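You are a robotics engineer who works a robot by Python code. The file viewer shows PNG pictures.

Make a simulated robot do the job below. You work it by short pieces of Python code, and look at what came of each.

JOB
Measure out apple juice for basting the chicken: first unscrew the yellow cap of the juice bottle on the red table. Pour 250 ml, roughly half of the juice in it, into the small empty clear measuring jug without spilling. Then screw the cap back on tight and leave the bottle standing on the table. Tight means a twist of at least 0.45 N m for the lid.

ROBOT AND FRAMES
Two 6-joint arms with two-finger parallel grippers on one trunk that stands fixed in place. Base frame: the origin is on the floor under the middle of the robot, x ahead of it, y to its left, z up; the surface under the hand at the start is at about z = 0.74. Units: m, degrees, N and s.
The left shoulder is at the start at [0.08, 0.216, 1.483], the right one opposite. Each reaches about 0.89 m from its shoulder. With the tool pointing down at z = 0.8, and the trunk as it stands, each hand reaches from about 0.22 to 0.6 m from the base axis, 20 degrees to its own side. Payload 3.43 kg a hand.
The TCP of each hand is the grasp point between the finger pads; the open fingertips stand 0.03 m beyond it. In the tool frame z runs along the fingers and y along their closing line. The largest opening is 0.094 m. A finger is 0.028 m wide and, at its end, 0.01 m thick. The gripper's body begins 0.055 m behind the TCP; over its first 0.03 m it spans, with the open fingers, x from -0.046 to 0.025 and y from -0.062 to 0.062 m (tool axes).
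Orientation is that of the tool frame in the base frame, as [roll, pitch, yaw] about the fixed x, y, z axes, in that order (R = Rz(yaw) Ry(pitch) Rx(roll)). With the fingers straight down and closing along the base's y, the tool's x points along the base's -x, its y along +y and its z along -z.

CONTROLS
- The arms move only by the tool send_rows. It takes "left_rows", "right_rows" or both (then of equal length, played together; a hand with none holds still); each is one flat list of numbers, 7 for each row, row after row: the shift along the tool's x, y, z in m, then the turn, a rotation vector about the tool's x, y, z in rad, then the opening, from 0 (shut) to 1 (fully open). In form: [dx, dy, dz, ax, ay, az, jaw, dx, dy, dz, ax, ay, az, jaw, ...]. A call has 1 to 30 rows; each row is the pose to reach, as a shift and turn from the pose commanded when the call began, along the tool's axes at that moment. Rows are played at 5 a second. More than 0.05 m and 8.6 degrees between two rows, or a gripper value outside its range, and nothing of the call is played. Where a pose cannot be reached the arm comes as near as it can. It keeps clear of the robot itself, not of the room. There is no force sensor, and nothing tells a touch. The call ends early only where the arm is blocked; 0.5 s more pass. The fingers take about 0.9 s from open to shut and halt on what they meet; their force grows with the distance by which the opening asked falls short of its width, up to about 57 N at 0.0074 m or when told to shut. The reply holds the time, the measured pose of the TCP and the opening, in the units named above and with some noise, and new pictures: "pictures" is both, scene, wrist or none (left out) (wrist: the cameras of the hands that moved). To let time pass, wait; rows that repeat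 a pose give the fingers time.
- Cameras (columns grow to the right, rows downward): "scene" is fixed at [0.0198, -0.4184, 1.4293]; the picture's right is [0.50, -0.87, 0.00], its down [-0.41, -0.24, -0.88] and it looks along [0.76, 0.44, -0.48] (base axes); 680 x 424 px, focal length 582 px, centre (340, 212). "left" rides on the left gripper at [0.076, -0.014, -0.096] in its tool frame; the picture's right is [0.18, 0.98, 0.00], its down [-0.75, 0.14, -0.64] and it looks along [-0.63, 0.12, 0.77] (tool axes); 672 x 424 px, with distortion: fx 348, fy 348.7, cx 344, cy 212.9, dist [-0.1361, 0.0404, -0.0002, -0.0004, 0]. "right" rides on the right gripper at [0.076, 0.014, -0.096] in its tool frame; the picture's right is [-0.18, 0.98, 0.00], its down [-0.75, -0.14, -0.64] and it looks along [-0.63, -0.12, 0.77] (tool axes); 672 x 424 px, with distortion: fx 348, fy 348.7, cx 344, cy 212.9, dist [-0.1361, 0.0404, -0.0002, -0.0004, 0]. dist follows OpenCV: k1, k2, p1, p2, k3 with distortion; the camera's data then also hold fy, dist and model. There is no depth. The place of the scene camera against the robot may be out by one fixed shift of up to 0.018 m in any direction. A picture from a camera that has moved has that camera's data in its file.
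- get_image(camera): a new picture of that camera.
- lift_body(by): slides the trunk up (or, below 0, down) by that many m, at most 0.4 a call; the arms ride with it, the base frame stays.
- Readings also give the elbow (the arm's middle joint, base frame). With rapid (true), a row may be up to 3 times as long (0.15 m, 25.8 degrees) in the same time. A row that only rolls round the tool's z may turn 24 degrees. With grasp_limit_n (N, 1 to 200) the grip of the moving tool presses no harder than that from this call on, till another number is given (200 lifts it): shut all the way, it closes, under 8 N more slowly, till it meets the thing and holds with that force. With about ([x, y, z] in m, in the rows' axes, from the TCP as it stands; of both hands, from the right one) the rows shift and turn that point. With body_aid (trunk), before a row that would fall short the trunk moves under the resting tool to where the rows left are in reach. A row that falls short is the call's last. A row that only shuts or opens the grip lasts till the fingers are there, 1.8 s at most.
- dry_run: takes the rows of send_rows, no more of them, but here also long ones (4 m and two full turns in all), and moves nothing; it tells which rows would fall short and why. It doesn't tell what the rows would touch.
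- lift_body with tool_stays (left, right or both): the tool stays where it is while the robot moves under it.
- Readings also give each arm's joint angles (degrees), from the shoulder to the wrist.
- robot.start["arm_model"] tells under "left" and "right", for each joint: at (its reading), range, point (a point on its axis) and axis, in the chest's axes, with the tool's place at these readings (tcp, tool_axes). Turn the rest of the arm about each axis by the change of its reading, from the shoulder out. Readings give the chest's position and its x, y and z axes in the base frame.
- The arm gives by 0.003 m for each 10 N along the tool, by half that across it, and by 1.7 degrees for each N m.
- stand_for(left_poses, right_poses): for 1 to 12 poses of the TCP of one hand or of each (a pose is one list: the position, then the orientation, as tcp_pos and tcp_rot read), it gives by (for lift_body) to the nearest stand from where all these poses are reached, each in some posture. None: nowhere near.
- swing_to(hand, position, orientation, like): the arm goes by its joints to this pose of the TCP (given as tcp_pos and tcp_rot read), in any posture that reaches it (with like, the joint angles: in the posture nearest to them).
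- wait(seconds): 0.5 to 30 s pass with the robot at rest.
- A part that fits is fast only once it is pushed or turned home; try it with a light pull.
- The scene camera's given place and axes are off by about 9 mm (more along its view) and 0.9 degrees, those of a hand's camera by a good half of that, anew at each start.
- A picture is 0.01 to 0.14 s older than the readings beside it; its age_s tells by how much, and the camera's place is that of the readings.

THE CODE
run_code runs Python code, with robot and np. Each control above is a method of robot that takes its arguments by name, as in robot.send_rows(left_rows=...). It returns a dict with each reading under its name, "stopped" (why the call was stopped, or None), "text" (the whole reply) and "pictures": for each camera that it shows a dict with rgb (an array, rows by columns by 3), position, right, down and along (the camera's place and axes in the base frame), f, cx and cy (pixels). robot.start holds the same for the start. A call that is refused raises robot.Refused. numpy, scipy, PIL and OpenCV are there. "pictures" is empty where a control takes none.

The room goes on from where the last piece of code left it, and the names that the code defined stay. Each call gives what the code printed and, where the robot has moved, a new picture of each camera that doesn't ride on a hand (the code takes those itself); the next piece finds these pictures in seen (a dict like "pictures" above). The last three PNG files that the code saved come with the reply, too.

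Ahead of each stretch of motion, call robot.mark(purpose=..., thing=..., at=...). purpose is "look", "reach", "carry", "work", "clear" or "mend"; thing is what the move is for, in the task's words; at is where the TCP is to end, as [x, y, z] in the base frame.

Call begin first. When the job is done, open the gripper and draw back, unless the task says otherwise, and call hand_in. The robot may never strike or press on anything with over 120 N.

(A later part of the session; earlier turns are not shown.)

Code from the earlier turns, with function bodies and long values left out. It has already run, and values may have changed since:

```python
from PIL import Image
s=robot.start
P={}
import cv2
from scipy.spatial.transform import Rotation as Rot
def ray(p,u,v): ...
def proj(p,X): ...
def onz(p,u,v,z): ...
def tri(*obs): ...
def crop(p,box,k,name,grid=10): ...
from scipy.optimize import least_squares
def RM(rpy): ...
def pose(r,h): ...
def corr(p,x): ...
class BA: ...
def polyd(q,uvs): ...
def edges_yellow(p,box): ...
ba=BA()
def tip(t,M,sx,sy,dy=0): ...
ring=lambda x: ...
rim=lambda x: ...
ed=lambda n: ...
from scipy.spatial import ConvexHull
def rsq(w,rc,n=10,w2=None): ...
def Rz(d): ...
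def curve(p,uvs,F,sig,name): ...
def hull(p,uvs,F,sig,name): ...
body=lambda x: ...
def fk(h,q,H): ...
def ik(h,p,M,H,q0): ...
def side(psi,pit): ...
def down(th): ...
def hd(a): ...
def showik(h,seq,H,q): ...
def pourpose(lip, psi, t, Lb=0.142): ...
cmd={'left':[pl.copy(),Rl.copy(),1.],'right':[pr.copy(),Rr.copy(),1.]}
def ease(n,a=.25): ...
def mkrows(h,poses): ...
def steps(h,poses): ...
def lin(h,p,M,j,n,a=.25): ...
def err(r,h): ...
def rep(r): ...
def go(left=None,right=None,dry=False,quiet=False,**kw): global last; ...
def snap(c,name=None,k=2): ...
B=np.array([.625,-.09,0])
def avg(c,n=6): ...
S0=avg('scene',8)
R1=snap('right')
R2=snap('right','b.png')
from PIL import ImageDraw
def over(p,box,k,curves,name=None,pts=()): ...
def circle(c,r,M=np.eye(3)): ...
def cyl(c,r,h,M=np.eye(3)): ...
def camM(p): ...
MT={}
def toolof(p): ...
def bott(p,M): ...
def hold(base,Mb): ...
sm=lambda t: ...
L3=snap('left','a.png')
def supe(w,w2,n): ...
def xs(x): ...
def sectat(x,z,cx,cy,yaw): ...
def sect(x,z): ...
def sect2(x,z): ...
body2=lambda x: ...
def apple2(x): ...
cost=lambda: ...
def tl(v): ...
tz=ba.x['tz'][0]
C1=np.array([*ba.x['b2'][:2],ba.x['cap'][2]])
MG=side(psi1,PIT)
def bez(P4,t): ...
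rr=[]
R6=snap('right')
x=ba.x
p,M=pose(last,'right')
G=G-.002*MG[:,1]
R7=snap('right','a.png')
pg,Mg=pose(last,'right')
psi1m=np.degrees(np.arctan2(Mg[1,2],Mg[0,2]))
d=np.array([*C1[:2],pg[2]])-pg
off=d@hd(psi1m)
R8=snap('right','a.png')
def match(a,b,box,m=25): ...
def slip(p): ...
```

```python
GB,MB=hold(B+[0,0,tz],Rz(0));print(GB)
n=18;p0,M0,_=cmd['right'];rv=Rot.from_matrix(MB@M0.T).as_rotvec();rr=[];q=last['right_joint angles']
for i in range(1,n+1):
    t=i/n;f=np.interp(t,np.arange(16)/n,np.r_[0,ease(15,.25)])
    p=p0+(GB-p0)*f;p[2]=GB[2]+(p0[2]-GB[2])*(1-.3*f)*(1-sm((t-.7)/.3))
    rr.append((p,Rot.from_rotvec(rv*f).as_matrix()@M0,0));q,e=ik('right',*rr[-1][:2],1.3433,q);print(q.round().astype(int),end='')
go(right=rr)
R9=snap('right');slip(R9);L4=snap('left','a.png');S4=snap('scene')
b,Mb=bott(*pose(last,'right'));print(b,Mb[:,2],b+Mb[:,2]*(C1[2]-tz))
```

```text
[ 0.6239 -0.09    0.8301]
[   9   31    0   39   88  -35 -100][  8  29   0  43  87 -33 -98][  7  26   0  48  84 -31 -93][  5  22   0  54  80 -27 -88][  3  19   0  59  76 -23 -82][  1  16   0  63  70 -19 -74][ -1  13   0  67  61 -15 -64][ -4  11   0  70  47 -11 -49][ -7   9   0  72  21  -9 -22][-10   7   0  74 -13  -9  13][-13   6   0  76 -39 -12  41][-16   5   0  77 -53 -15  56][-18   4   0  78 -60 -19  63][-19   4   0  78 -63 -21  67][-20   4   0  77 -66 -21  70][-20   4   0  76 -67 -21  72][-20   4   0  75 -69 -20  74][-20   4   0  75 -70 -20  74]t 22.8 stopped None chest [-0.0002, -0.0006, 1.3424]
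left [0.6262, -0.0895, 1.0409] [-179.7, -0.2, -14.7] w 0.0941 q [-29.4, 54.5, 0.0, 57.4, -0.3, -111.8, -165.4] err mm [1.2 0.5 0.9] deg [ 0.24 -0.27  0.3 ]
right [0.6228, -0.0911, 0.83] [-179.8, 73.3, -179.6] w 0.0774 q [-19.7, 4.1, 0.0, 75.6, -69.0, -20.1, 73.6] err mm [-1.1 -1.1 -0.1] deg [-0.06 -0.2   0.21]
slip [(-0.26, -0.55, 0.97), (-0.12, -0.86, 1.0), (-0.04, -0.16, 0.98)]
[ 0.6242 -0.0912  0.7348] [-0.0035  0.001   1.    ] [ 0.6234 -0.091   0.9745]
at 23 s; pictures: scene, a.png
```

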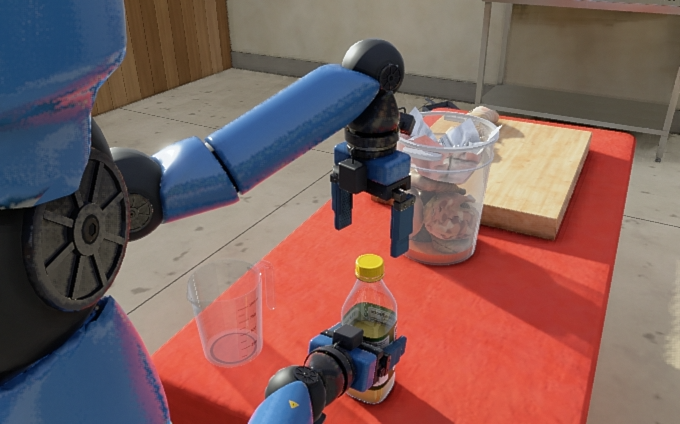

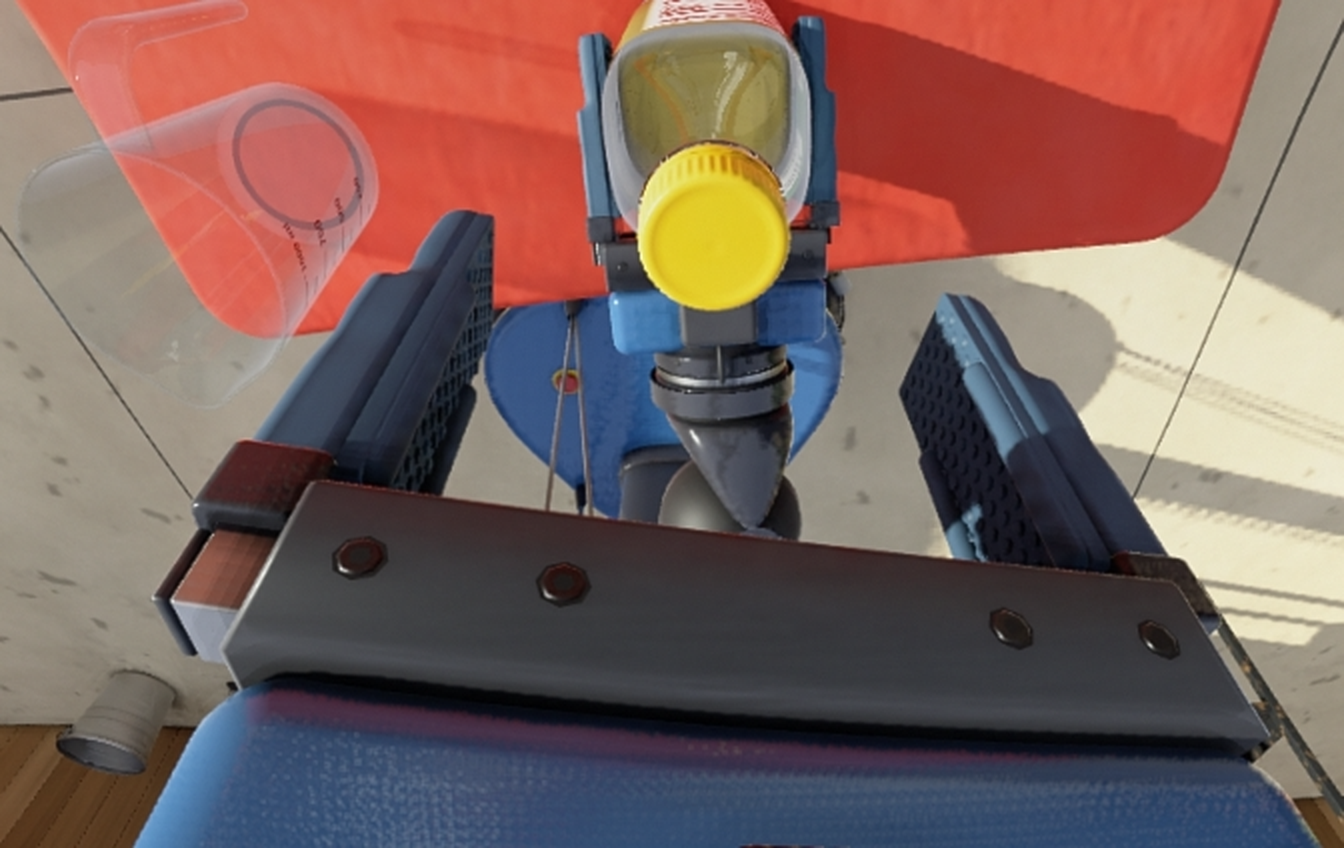

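```python
def nominal(p,r):
    # camera place from the TCP readings, so that things are measured against the hand itself
    h=p['cam'];t,M=pose(r,h);q=dict(p);q['position']=t+M@np.array([.0763,-.014 if h=='left' else .014,-.0963]);q['right'],q['down'],q['along']=(M@MT[h][1]).T;return q
def yellow_edge(p,c,rmin,rmax,angs):
    a=p['rgb'].astype(np.float32);y=np.minimum(a[...,0],a[...,1])-a[...,2];o=[]
    for t in np.radians(angs):
        r=np.arange(rmin,rmax,.25);u=(c[0]+r*np.cos(t)).astype(np.float32);v=(c[1]+r*np.sin(t)).astype(np.float32)
        w=cv2.remap(y,u[None],v[None],cv2.INTER_LINEAR)[0];i=np.argmin(np.gradient(w));o.append((u[i],v[i]))
    return np.array(o,float)
E=yellow_edge(L4,(357,120),25,50,range(-20,201,15))
def toolcam(h):
    # calibrated camera in the tool frame (calibration was made with the start's camera place)
    q=dict(P[h]);t,M=pose(s,h);q=corr(q,ba.x)
    q['position']=M.T@(q['position']-t)
    for k in('right','down','along'): q[k]=M.T@q[k]
    return q
LT=toolcam('left')
p,M=pose(last,'left')
def capfit(E,z=None):
    def f(v):
        c=np.array([v[0],v[1],v[2] if z is None else z]);q=proj(LT,np.vstack([circle(c+[0,0,.0007],.0199),circle(c+[0,0,.015],.0199)]));h=ConvexHull(q).vertices
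        return np.r_[polyd(q[np.r_[h,h[0]]],E),1e-3*(v[2]-.066)]
    o=least_squares(f,[0,0,.066],x_scale=.001,loss='soft_l1');return o.x,np.std(o.fun)
print(capfit(E),capfit(E,p[2]-.9745))
c,_=capfit(E,p[2]-.9745);c[2]=p[2]-.9745;print('cap in base (left hand view)',p+M@c)
im=crop(L4,(300,55,415,170),8,None);d=ImageDraw.Draw(im)
for u,v in (E-[300,55]+.5)*8: d.ellipse([u-3,v-3,u+3,v+3],outline='red')
d.line([tuple(v) for v in (proj(LT,circle(c,.0196))-[300,55]+.5)*8],fill='blue');im.save('a.png')
over(S4,(340,240,400,300),12,[circle(p+M@c,.0196),circle(p+M@c-[0,0,.015],.0196)],'b.png')
```

```text
(array([-0.0013,  0.0013,  0.067 ]), np.float64(0.29304479491561597)) (array([-0.0009,  0.0012,  0.066 ]), np.float64(0.3015016742169362))
cap in base (left hand view) [ 0.6253 -0.0902  0.9745]
at 23 s; pictures: a.png, b.png
```

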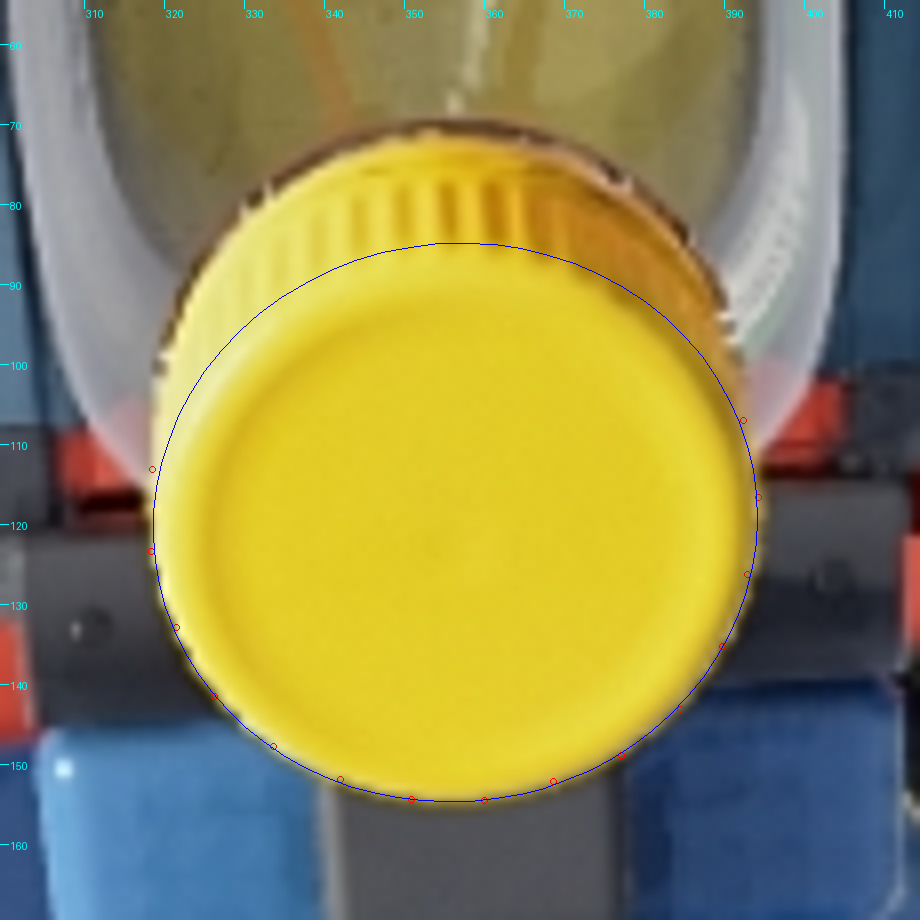

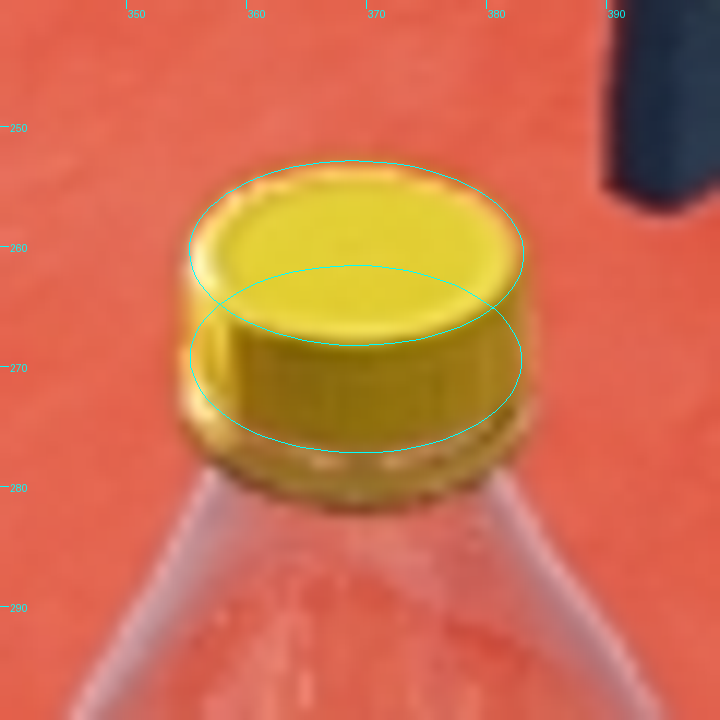

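```python
CL=cmd['left'][0]+M@np.array([-.001,.0012,.0665-.0175]);print(CL)
robot.mark(purpose='reach',thing='yellow cap',at=[float(v) for v in CL])
go(left=lin('left',CL,down(-195),.62,6,.4))
L5=snap('left');S5=snap('scene')
E=yellow_edge(L5,(350,185),30,70,list(range(-20,40,10))+list(range(140,201,10))+[60,80,100,120]);print(capfit(E))
crop(L5,(250,100,460,280),5,'a.png');crop(S5,(325,215,425,300),9,'b.png')
```

```text
[ 0.624  -0.0907  0.991 ]
t 24.5 stopped None chest [-0.0001, -0.0006, 1.3423]
left [0.6245, -0.0919, 0.9921] [-179.7, 0.1, -15.2] w 0.058 q [-29.5, 52.0, 0.0, 53.4, -0.3, -105.4, -165.7] err mm [ 0.5 -1.2  1.1] deg [ 0.32  0.02 -0.2 ]
right [0.6228, -0.091, 0.83] [-179.8, 73.0, -179.6] w 0.0774 q [-19.7, 4.1, 0.0, 75.6, -68.9, -20.1, 73.4] err mm [-1.1 -1.  -0.1] deg [-0.06  0.1   0.21]
(array([-0.0149,  0.0023,  0.0228]), np.float64(11.538901729180857))
at 24 s; pictures: scene, a.png, b.png
```

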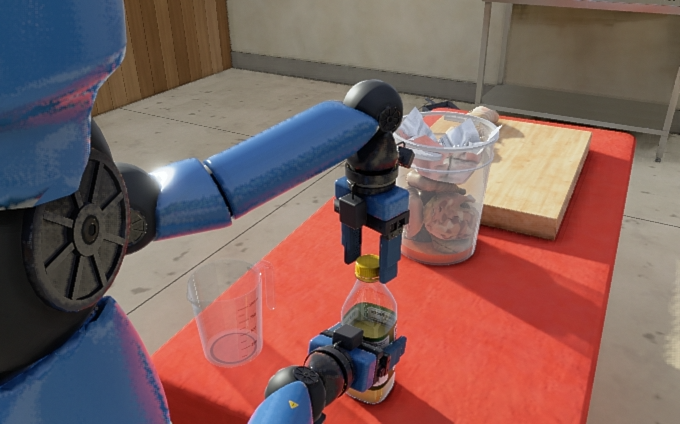

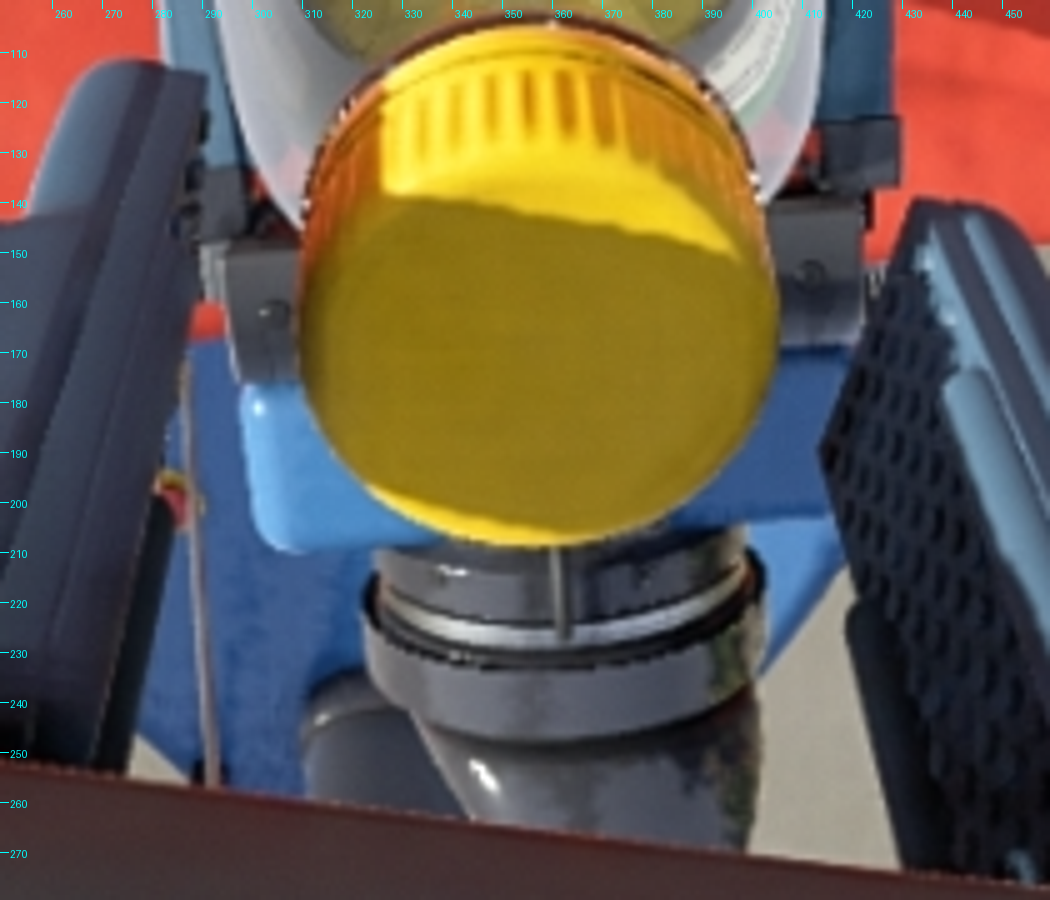

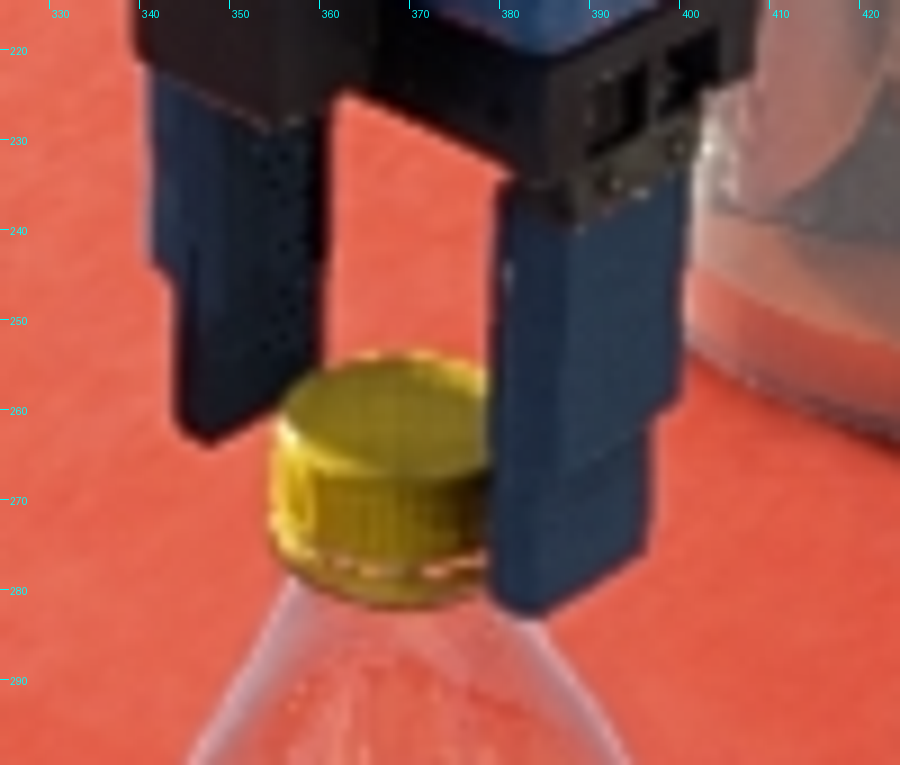

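```python
E=np.array([(309.2,165),(311,178),(317,191),(330,202),(345,207.5),(358,208.8),(375,205.5),(392,195),(401,181),(405.2,162),(403.3,148),(310,146)])
print(capfit(E),capfit(E,.018))
```

```text
(array([-0.0007, -0.0002,  0.0184]), np.float64(0.7166159184564492)) (array([-0.0004, -0.0003,  0.066 ]), np.float64(0.7147141684256434))
at 24 s; pictures: none, as the robot has not moved
```

```python
robot.mark(purpose='work',thing='yellow cap',at=[float(v) for v in CL])
go(left=[(CL,down(-195),0)])
L6=snap('left');S6=snap('scene');R10=snap('right');slip(R10)
crop(L6,(250,80,460,260),5,'a.png')
```

```text
t 26.2 stopped None chest [0.0004, 0.0002, 1.3435]
left [0.6229, -0.0902, 0.9914] [-179.8, 0.1, -15.2] w 0.0395 q [-29.5, 51.8, 0.0, 53.8, -0.3, -105.5, -165.8] err mm [-1.1  0.5  0.4] deg [ 0.22  0.04 -0.2 ]
right [0.6227, -0.0906, 0.8301] [-179.5, 73.1, -179.3] w 0.0774 q [-19.7, 4.0, 0.0, 75.7, -68.8, -20.1, 73.2] err mm [-1.2 -0.6  0. ] deg [-0.15 -0.    0.22]
slip [(-0.24, -0.63, 0.98), (-0.13, -0.94, 1.0), (-0.02, -0.23, 0.98)]
at 26 s; pictures: scene, a.png
```

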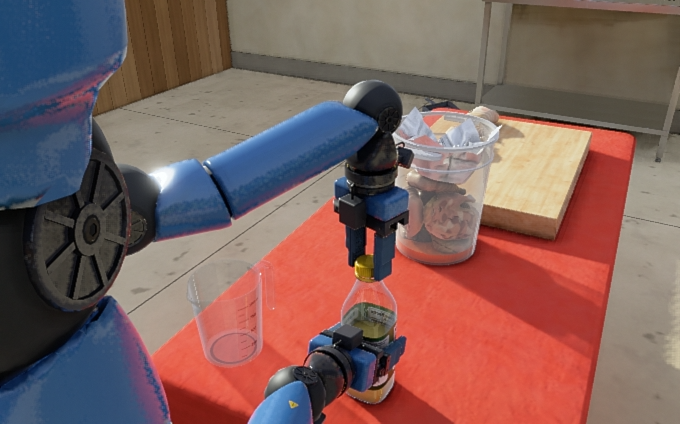

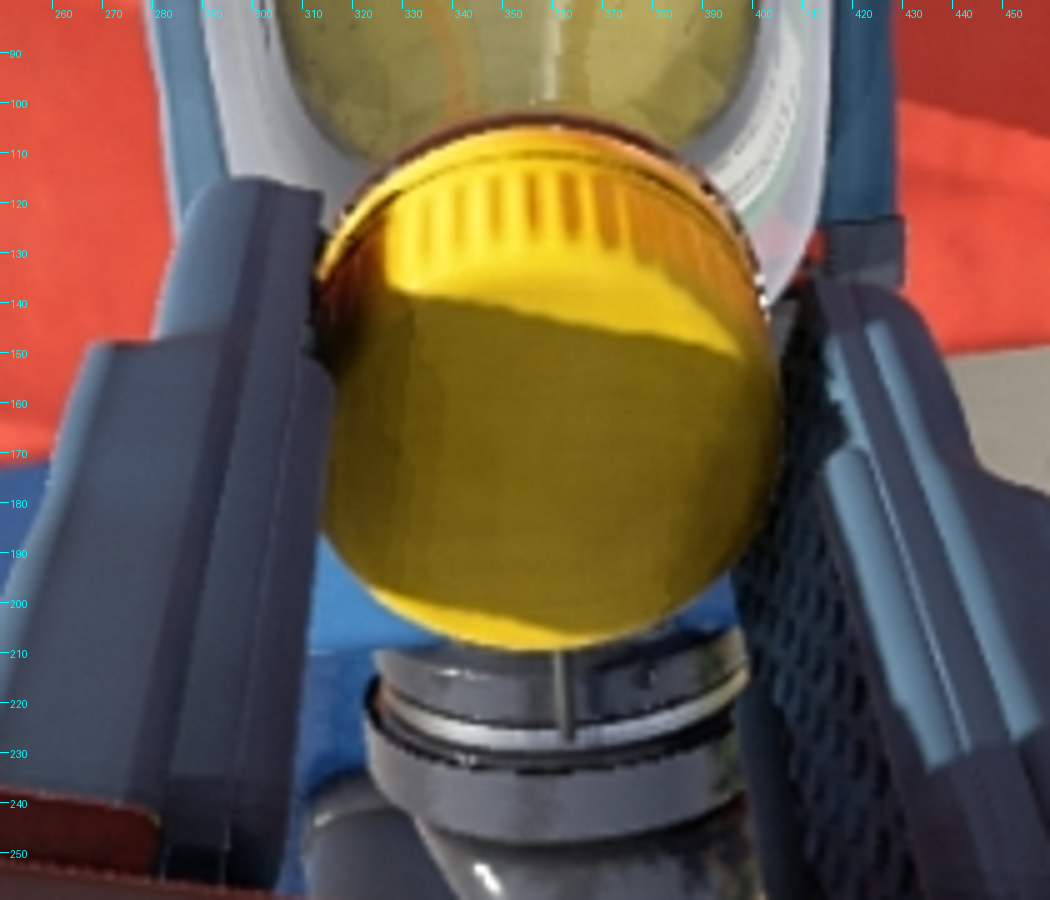

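```python
th=-195.
def turn(th0,th1,z0,z1,n,a=.3,j=0): return [(CL+[0,0,z0+(z1-z0)*f],down(th0+(th1-th0)*f),j) for f in ease(n,a)]
go(left=turn(-195,-162,0,.0003,6))
L7=snap('left');R11=snap('right');slip(R11)
crop(L7,(250,80,460,260),5,'a.png')
```

```text
t 28.4 stopped None chest [0.0004, 0.0004, 1.3436]
left [0.6242, -0.0906, 0.9919] [-179.7, 0.1, 17.9] w 0.0395 q [-29.4, 52.0, 0.0, 53.3, 0.0, -105.5, -132.7] err mm [0.2 0.1 0.6] deg [ 0.25  0.19 -0.1 ]
right [0.6228, -0.09, 0.8313] [-179.7, 73.0, -179.4] w 0.0774 q [-19.7, 4.0, 0.0, 75.8, -68.1, -20.0, 72.7] err mm [-1.1  0.   1.2] deg [-0.09  0.1   0.31]
slip [(-0.25, -0.63, 0.97), (-0.04, -0.93, 1.0), (-0.02, -0.22, 0.98)]
at 28 s; pictures: scene, a.png
```

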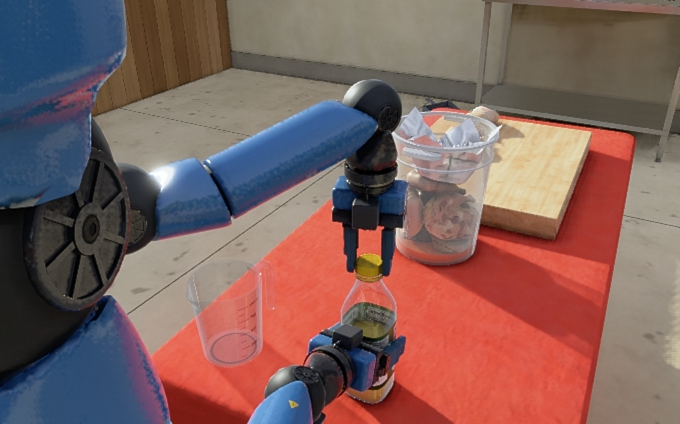

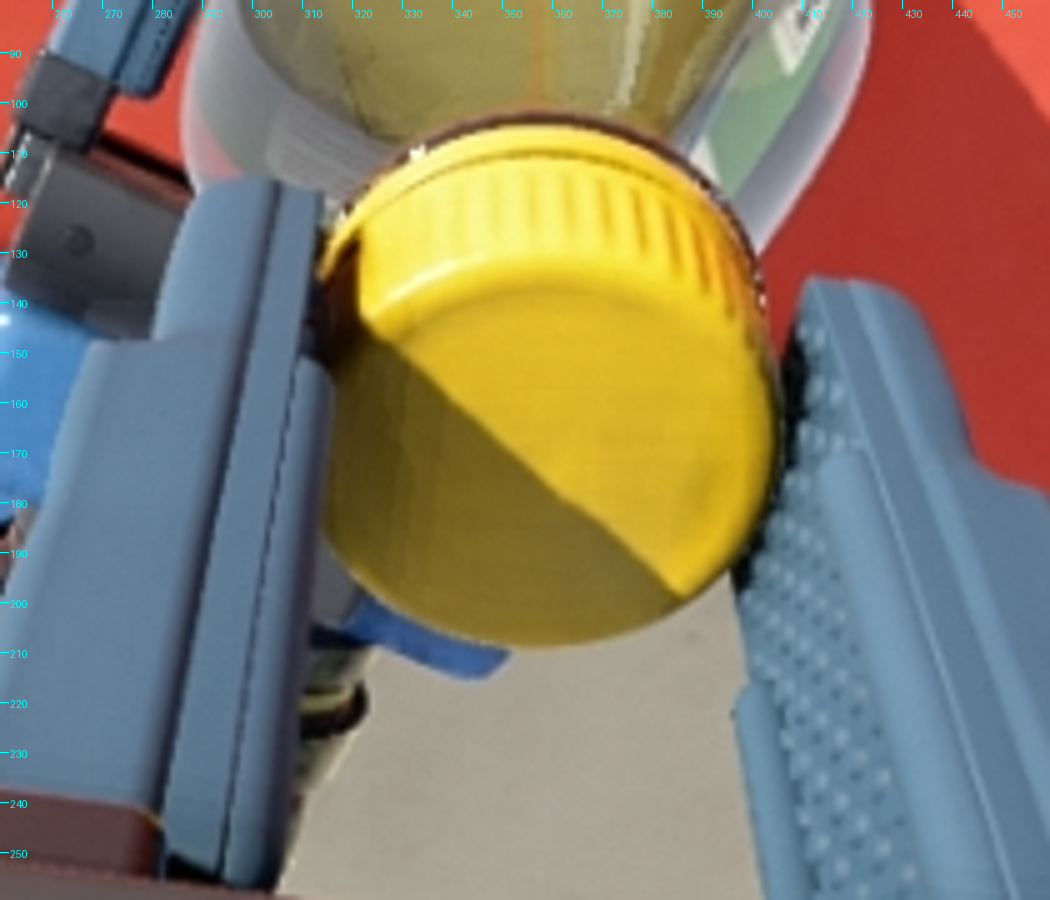

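```python
ll=turn(-162,136,.0003,.003,20,.15)
# keep each row's rotation vector continuous beyond 180 degrees
def mkrows(h,poses):
    p0,M0,_=cmd[h];o=[];prev=np.zeros(3)
    for p,M,j in poses:
        v=Rot.from_matrix(M0.T@M).as_rotvec();a=np.linalg.norm(v)
        if a>1e-6:
            alt=v*(a-2*np.pi)/a
            if np.linalg.norm(alt-prev)<np.linalg.norm(v-prev): v=alt
        prev=v;o+=[*(M0.T@(p-p0)),*v,float(j)]
    return [float(v) for v in o]
print(steps('left',ll),np.array(mkrows('left',ll)).reshape(-1,7)[[0,10,-1]])
print(robot.dry_run(left_rows=mkrows('left',ll))['text'])
```

```text
(np.float64(0.0002), np.float64(17.5)) [[ 0.      0.     -0.      0.      0.     -0.0515  0.    ]
 [ 0.      0.     -0.0015 -0.     -0.     -2.908   0.    ]
 [ 0.      0.     -0.0027 -0.     -0.     -5.2011  0.    ]]
every row is in reach
at 28 s; pictures: scene
```

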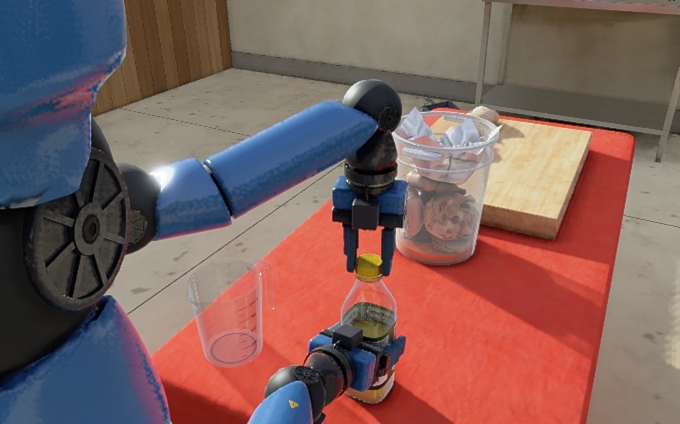

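```python
def goroll(ll):
    try: return go(left=ll)
    except robot.Refused as e:
        print('refused:',e);return go(left=ll,rapid=True)
goroll(ll)
L8=snap('left');R12=snap('right');slip(R12);S8=snap('scene')
crop(L8,(250,80,460,260),5,'a.png');crop(S8,(325,215,425,300),9,'b.png')
```

```text
t 33.3 stopped None chest [-0.0001, 0.0005, 1.3436]
left [0.625, -0.0906, 0.9966] [-179.9, 0.4, -43.9] w 0.0395 q [-29.4, 52.5, 0.0, 52.9, -0.1, -105.6, 165.4] err mm [1.  0.1 2.6] deg [0.35 0.22 0.1 ]
right [0.6227, -0.0903, 0.8313] [-179.9, 73.2, -179.7] w 0.0774 q [-19.7, 4.1, 0.0, 75.6, -69.0, -20.0, 73.6] err mm [-1.2 -0.3  1.2] deg [-0.03 -0.1   0.2 ]
slip [(-0.22, 0.49, 0.97), (0.18, 0.12, 1.0), (0.06, 0.58, 0.98)]
at 33 s; pictures: scene, a.png, b.png
```

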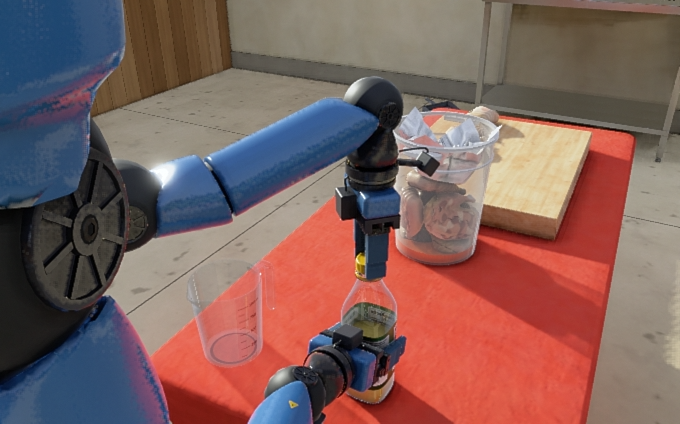

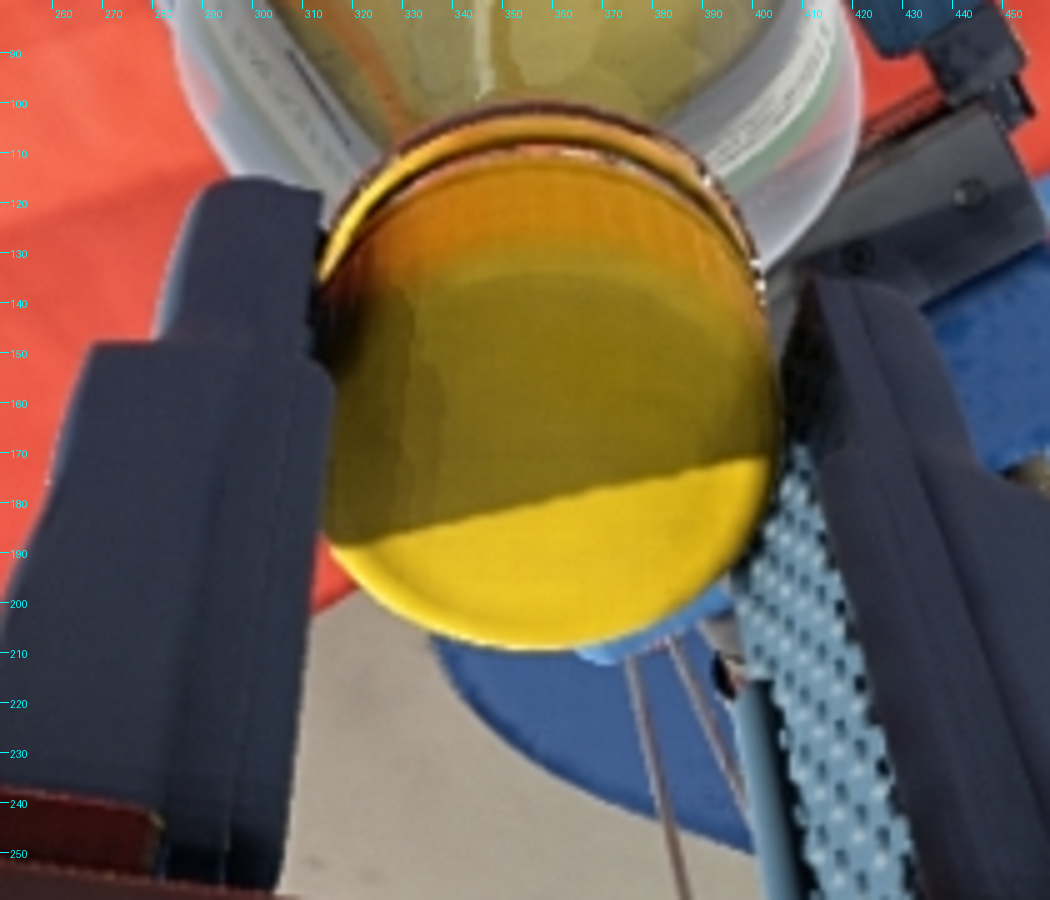

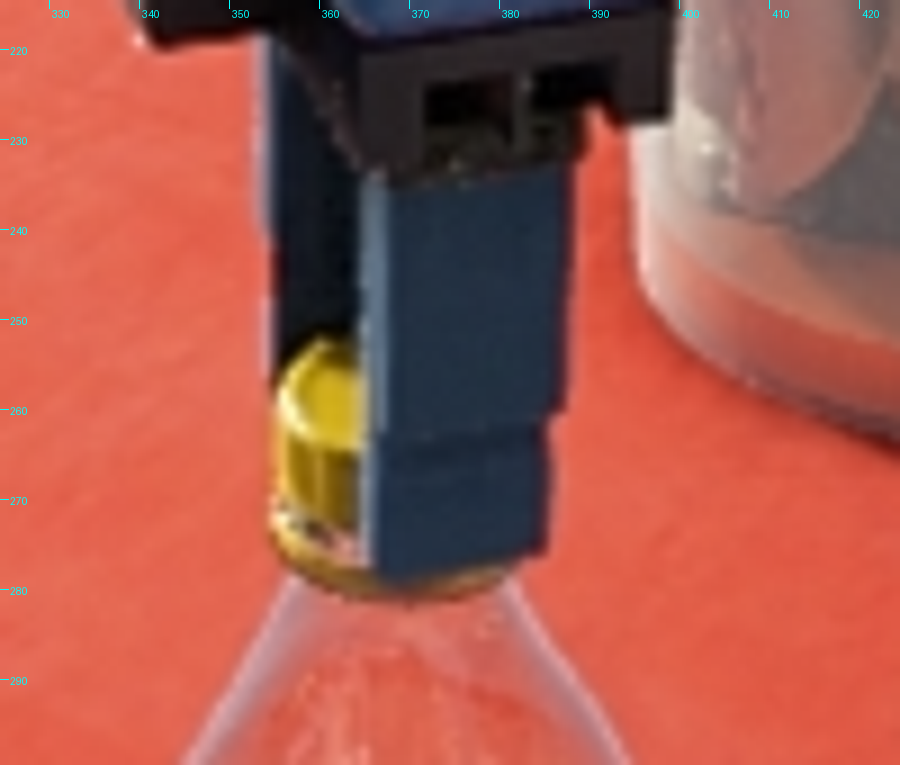

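```python
go(left=turn(136,136,.003,.011,3,.45))
L9=snap('left');R13=snap('right');slip(R13);S9=snap('scene')
crop(L9,(250,80,460,260),5,'a.png');crop(S9,(325,215,425,300),9,'b.png')
```

```text
t 34.2 stopped None chest [-0.0001, 0.0005, 1.3436]
left [0.6249, -0.0902, 1.0025] [-179.9, 0.3, -43.9] w 0.0395 q [-29.4, 52.8, 0.0, 53.8, -0.1, -106.8, 165.4] err mm [0.9 0.5 0.5] deg [0.28 0.15 0.1 ]
right [0.6225, -0.0903, 0.8312] [180.0, 73.2, -179.8] w 0.0774 q [-19.7, 4.0, 0.0, 75.6, -69.3, -20.0, 73.9] err mm [-1.4 -0.3  1.1] deg [ 0.  -0.1  0.2]
slip [(-0.21, 0.39, 0.98), (0.18, 0.05, 1.0), (-0.12, 0.49, 0.98)]
at 34 s; pictures: scene, a.png, b.png
```

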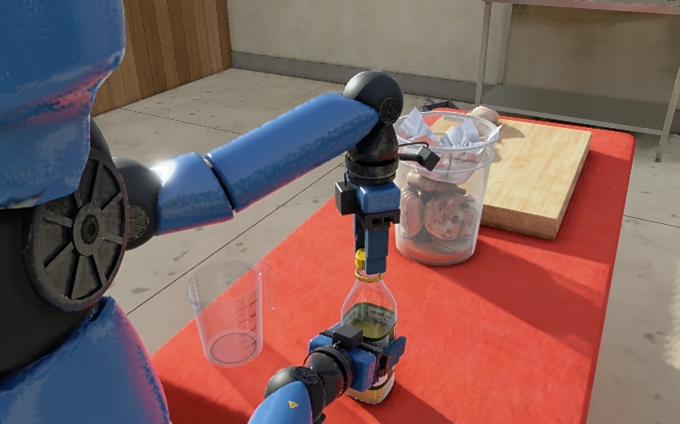

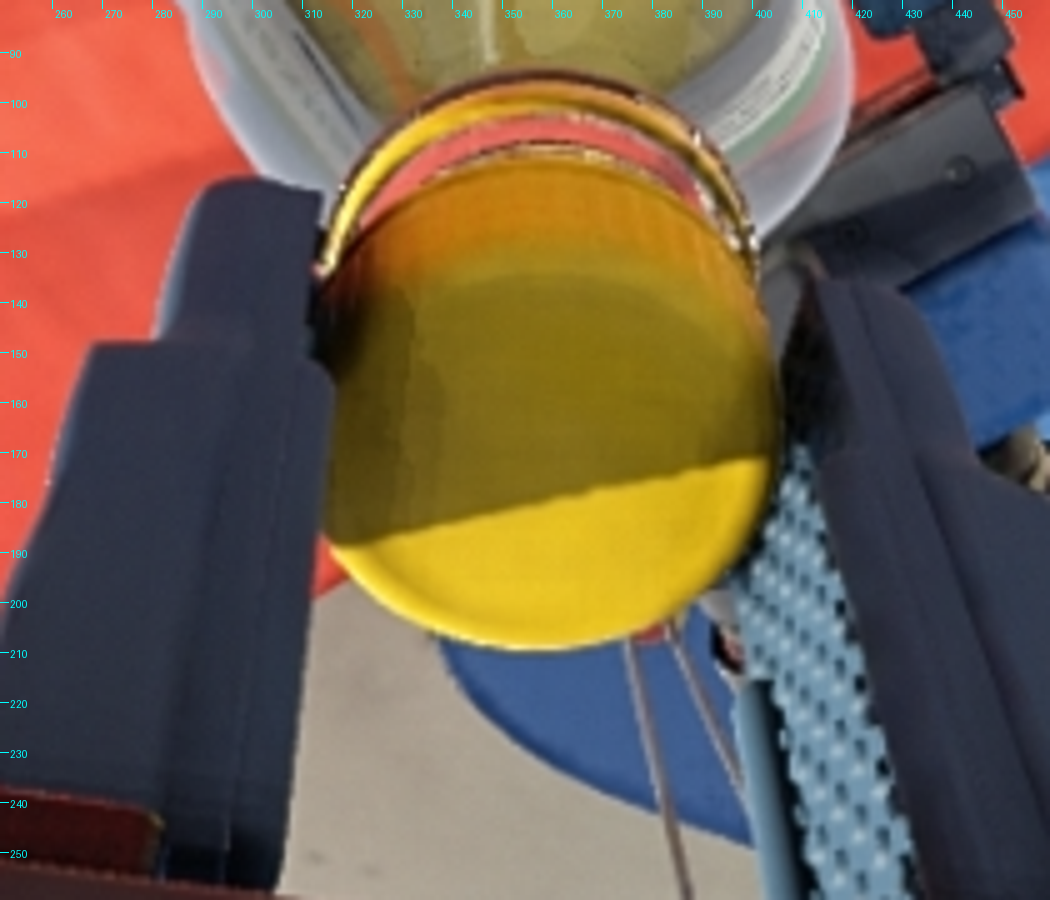

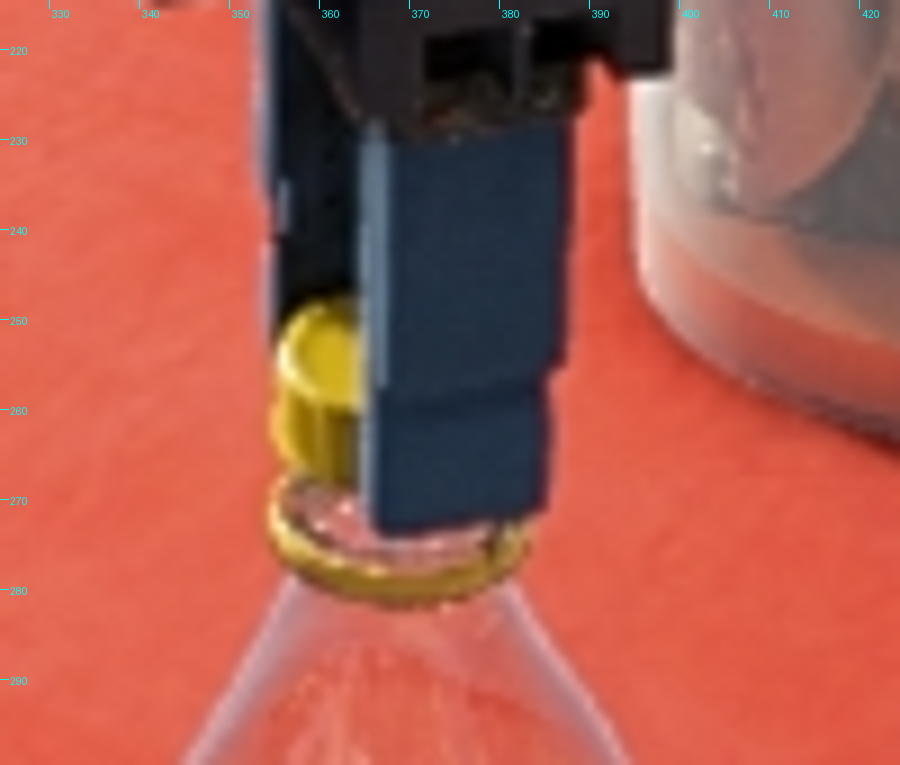

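```python
x=ba.x;tz=x['tz'][0];J=np.array([*x['jug'][:2],tz]);RIM=tz+x['jug'][4]
def axd(p,uv,c):
    o,d=ray(corr(p,x),*uv);t=((c[:2]-o[:2])@d[:2])/(d[:2]@d[:2]);X=o+t*d;return round(X[2]-tz,4),round(np.linalg.norm(X[:2]-c[:2]),4)
c0=x['cap'][:3]
print([axd(R2,uv,c0) for uv in[(301,167),(303,178),(307,195),(314,208),(325,222),(335,232),(345,244),(350,252)]])
print([axd(R2,uv,c0) for uv in[(411.5,148),(414,175),(413.5,190),(408,205),(402,222),(397,238),(396,248)]])
print([axd(R1,uv,c0) for uv in[(276,2),(290,24),(303,45),(312,61),(313,68),(309,72),(373,2),(369,25),(366,50),(372,60)]])
# jug wall and marks
print('jug outer',[axd(S0,uv,J) for uv in[(204,355),(194,315),(262.3,345),(261.5,310)]],[axd(L3,uv,J) for uv in[(130,42),(100,53),(70,64.5),(186,107),(170,130),(155,153)]])
def oncone(p,uv,r0,r1,far=False):
    o,d=ray(corr(p,x),*uv);t=np.arange(.05,1.5,.0001);X=o+t[:,None]*d
    g=np.linalg.norm(X[:,:2]-J[:2],axis=1)-(r0+(r1-r0)*(X[:,2]-tz)/.148);i=np.where(g<0)[0]
    if not len(i): return None
    X=X[i[-1] if far else i[0]]-J;return round(X[2],4),round(np.degrees(np.arctan2(X[1],X[0])))
for uv in[(241.8,356.4),(241.3,349),(245.5,347.4),(249.5,345.6),(240.7,342),(240,335.3),(239.5,329),(238.7,322.8),(238.2,316),(237.5,310)]: print(uv,oncone(S0,uv,.0475,.0582))
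```

```text
[(np.float64(0.137), np.float64(0.0382)), (np.float64(0.1446), np.float64(0.0385)), (np.float64(0.1569), np.float64(0.0384)), (np.float64(0.1673), np.float64(0.0356)), (np.float64(0.1796), np.float64(0.0302)), (np.float64(0.189), np.float64(0.0246)), (np.float64(0.2002), np.float64(0.0192)), (np.float64(0.2075), np.float64(0.0167))]
[(np.float64(0.1375), np.float64(0.0378)), (np.float64(0.1562), np.float64(0.0372)), (np.float64(0.1668), np.float64(0.0356)), (np.float64(0.1775), np.float64(0.0306)), (np.float64(0.1901), np.float64(0.0248)), (np.float64(0.2024), np.float64(0.0196)), (np.float64(0.2105), np.float64(0.0178))]
[(np.float64(0.1736), np.float64(0.0325)), (np.float64(0.1875), np.float64(0.0267)), (np.float64(0.2011), np.float64(0.0212)), (np.float64(0.2116), np.float64(0.0175)), (np.float64(0.216), np.float64(0.0177)), (np.float64(0.218), np.float64(0.0207)), (np.float64(0.1839), np.float64(0.0263)), (np.float64(0.1966), np.float64(0.0217)), (np.float64(0.211), np.float64(0.0175)), (np.float64(0.2176), np.float64(0.0203))]
jug outer [(np.float64(0.0002), np.float64(0.0513)), (np.float64(0.0887), np.float64(0.0563)), (np.float64(-0.0012), np.float64(0.0497)), (np.float64(0.0755), np.float64(0.0545))] [(np.float64(-0.01), np.float64(0.0488)), (np.float64(0.0502), np.float64(0.0522)), (np.float64(0.0978), np.float64(0.0546)), (np.float64(-0.0119), np.float64(0.0492)), (np.float64(0.0494), np.float64(0.053)), (np.float64(0.0985), np.float64(0.0566))]
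(241.8, 356.4) (np.float64(0.0211), -122)
(241.3, 349) (np.float64(0.038), -121)
(245.5, 347.4) (np.float64(0.0377), -113)
(249.5, 345.6) (np.float64(0.0369), -104)
(240.7, 342) (np.float64(0.0537), -121)
(240, 335.3) (np.float64(0.0686), -121)
(239.5, 329) (np.float64(0.0823), -121)
(238.7, 322.8) (np.float64(0.0958), -121)
(238.2, 316) (np.float64(0.1101), -121)
(237.5, 310) (np.float64(0.1227), -121)
at 34 s; pictures: none, as the robot has not moved
```

```python
PZ=np.array([0,.003,.157,.167,.179,.189,.201,.211,.238]);PR=np.array([.034,.0373,.0373,.0356,.0302,.0248,.0197,.0175,.0175]);LH=.238
g=np.stack(np.meshgrid(np.arange(-.0395,.04,.001),np.arange(-.0395,.04,.001),np.arange(.0035,LH,.001),indexing='ij'),-1).reshape(-1,3)
nn=np.interp(g[:,2],[0,.157,.2],[3.2,3.2,2]);w=np.interp(g[:,2],PZ,PR)-np.interp(g[:,2],[0,.2,.215],[.0008,.0008,.002])
vox=g[(abs(g[:,0]/w)**nn+abs(g[:,1]/w)**nn)<1];print('cap.',len(vox)/1000,'at level',[(z,(vox[:,2]<z).sum()/1000) for z in(.1,.105,.11)])
def Vleft(t):
    t=np.radians(t);h=vox[:,2]*np.cos(t)-vox[:,1]*np.sin(t);lip=max(LH*np.cos(t),.211*np.cos(t))-.0155*np.sin(t);return (h<lip).sum()/1000
print([(t,round(Vleft(t))) for t in(65,70,74,76,78,80,82,84,86,88,90,92,94)])
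psP=0
def Qt(t,psi=None): psi=psP if psi is None else psi;return Rot.from_rotvec(-hd(psi)*np.radians(t)).as_matrix()@Rz(psi)
def pourp(lip,t):
    # lip = lowest outer point of the mouth
    Q=Qt(t);return hold(lip-Q@np.array([0,.0175,LH]),Q)
LIP=J+[0,0,RIM-tz+.02]-.018*hd(psP+90)
H=1.3435
q=showik('right',[(t,*pourp(LIP,t)) for t in(60,70,80,90)],H,last['right_joint angles'])
def lookpose(cam,lean,th,ax=0):
    M=Rot.from_rotvec(-hd(ax)*np.radians(lean)).as_matrix()@down(th);return np.array(cam)-M@LT['position'],M
def view(p,M,X): return proj(LT,(np.atleast_2d(X)-p)@M)
mark=J+.0505*hd(-113)+[0,0,.0375]
for cam,lean,th in[((.68,.40,.98),50,180),((.66,.39,.95),50,170),((.66,.40,.95),55,165),((.68,.38,.95),50,165),((.7,.38,.96),50,160)]:
    p,M=lookpose(cam,lean,th);q,e=ik('left',p,M,H,[20,45,0,60,-45,-80,150])
    print(cam,lean,th,p,q.round(),round(e,3),'mark,base,lip',view(p,M,[mark,J,LIP]).round().tolist(),'px/mm',np.linalg.norm(np.diff(view(p,M,[mark,mark+[0,0,.001]]),axis=0)).round(2),'tip clear',np.linalg.norm((p+.035*M[:,2]-J)[:2]).round(3))
p,M=pourp(LIP,86);q,_=ik('right',p,M,H,[-37,9,0,77,-94,-47,5]);pts=fk('right',q,H)[2]
im=Image.fromarray(S9['rgb']).resize((1360,848));d=ImageDraw.Draw(im);Sc=corr(S9,x)
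def ball(X,r,c='cyan'):
    u,v=proj(Sc,X)[0]*2;k=2*582*r/((X-Sc['position'])@Sc['along']);d.ellipse([u-k,v-k,u+k,v+k],outline=c)
for f in np.linspace(0,1,6): ball(pts[3]+(pts[5]-pts[3])*f,.065-.025*f);ball(pts[5]+(p-.09*M[:,2]-pts[5])*f,.038)
for b_ in(-.05,0,.05): ball(p+M@[0,b_,-.08],.028,'yellow');ball(p+M@[0,b_,0],.015,'yellow')
ball(p+M@[.08,.014,-.1],.015,'white');ball(mark,.004,'black');ball(LIP,.004,'black');im.save('a.png')
```

```text
cap. 887.084 at level [(0.1, np.float64(458.228)), (0.105, np.float64(481.848)), (0.11, np.float64(505.468))]
[(65, 823), (70, 778), (74, 720), (76, 679), (78, 622), (80, 556), (82, 488), (84, 420), (86, 352), (88, 285), (90, 226), (92, 166), (94, 117)]
60 [-41  13   0  62 -91 -55  42] 0.0 elb [ 0.17 -0.14  1.  ] wr [0.39 0.06 0.88]
70 [-41  11   0  67 -91 -57  30] 0.0 elb [ 0.16 -0.15  0.99] wr [0.39 0.05 0.89]
80 [-41  10   0  71 -92 -58  19] 0.0 elb [ 0.16 -0.15  0.99] wr [0.39 0.05 0.91]
90 [-41  10   0  74 -94 -58   7] 0.0 elb [ 0.15 -0.15  0.99] wr [0.39 0.05 0.92]
(0.68, 0.4, 0.98) 50 180 [0.6059 0.309  0.9306] [  25.   41.    0.   50.   47. -110.  164.] 0.0 mark,base,lip [[348.0, 79.0], [292.0, 52.0], [458.0, 119.0]] px/mm 0.82 tip clear 0.128
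(0.66, 0.39, 0.95) 50 170 [0.5834 0.3075 0.8905] [  26.   37.    0.   50.   46. -108.  150.] 0.0 mark,base,lip [[389.0, 64.0], [325.0, 44.0], [529.0, 86.0]] px/mm 0.93 tip clear 0.125
(0.66, 0.4, 0.95) 55 165 [0.5831 0.3164 0.8924] [  28.   40.    0.   43.   49. -108.  142.] 0.0 mark,base,lip [[372.0, 58.0], [308.0, 46.0], [511.0, 63.0]] px/mm 0.91 tip clear 0.133
(0.68, 0.38, 0.95) 50 165 [0.6031 0.3018 0.8853] [  25.   41.    0.   41.   46. -104.  143.] 0.0 mark,base,lip [[392.0, 84.0], [327.0, 71.0], [531.0, 104.0]] px/mm 0.92 tip clear 0.121
(0.7, 0.38, 0.96) 50 160 [0.6233 0.3061 0.8902] [ 24.  49.   0.  28.  45. -99. 134.] 0.0 mark,base,lip [[395.0, 98.0], [332.0, 93.0], [527.0, 113.0]] px/mm 0.87 tip clear 0.129
at 34 s; pictures: a.png
```

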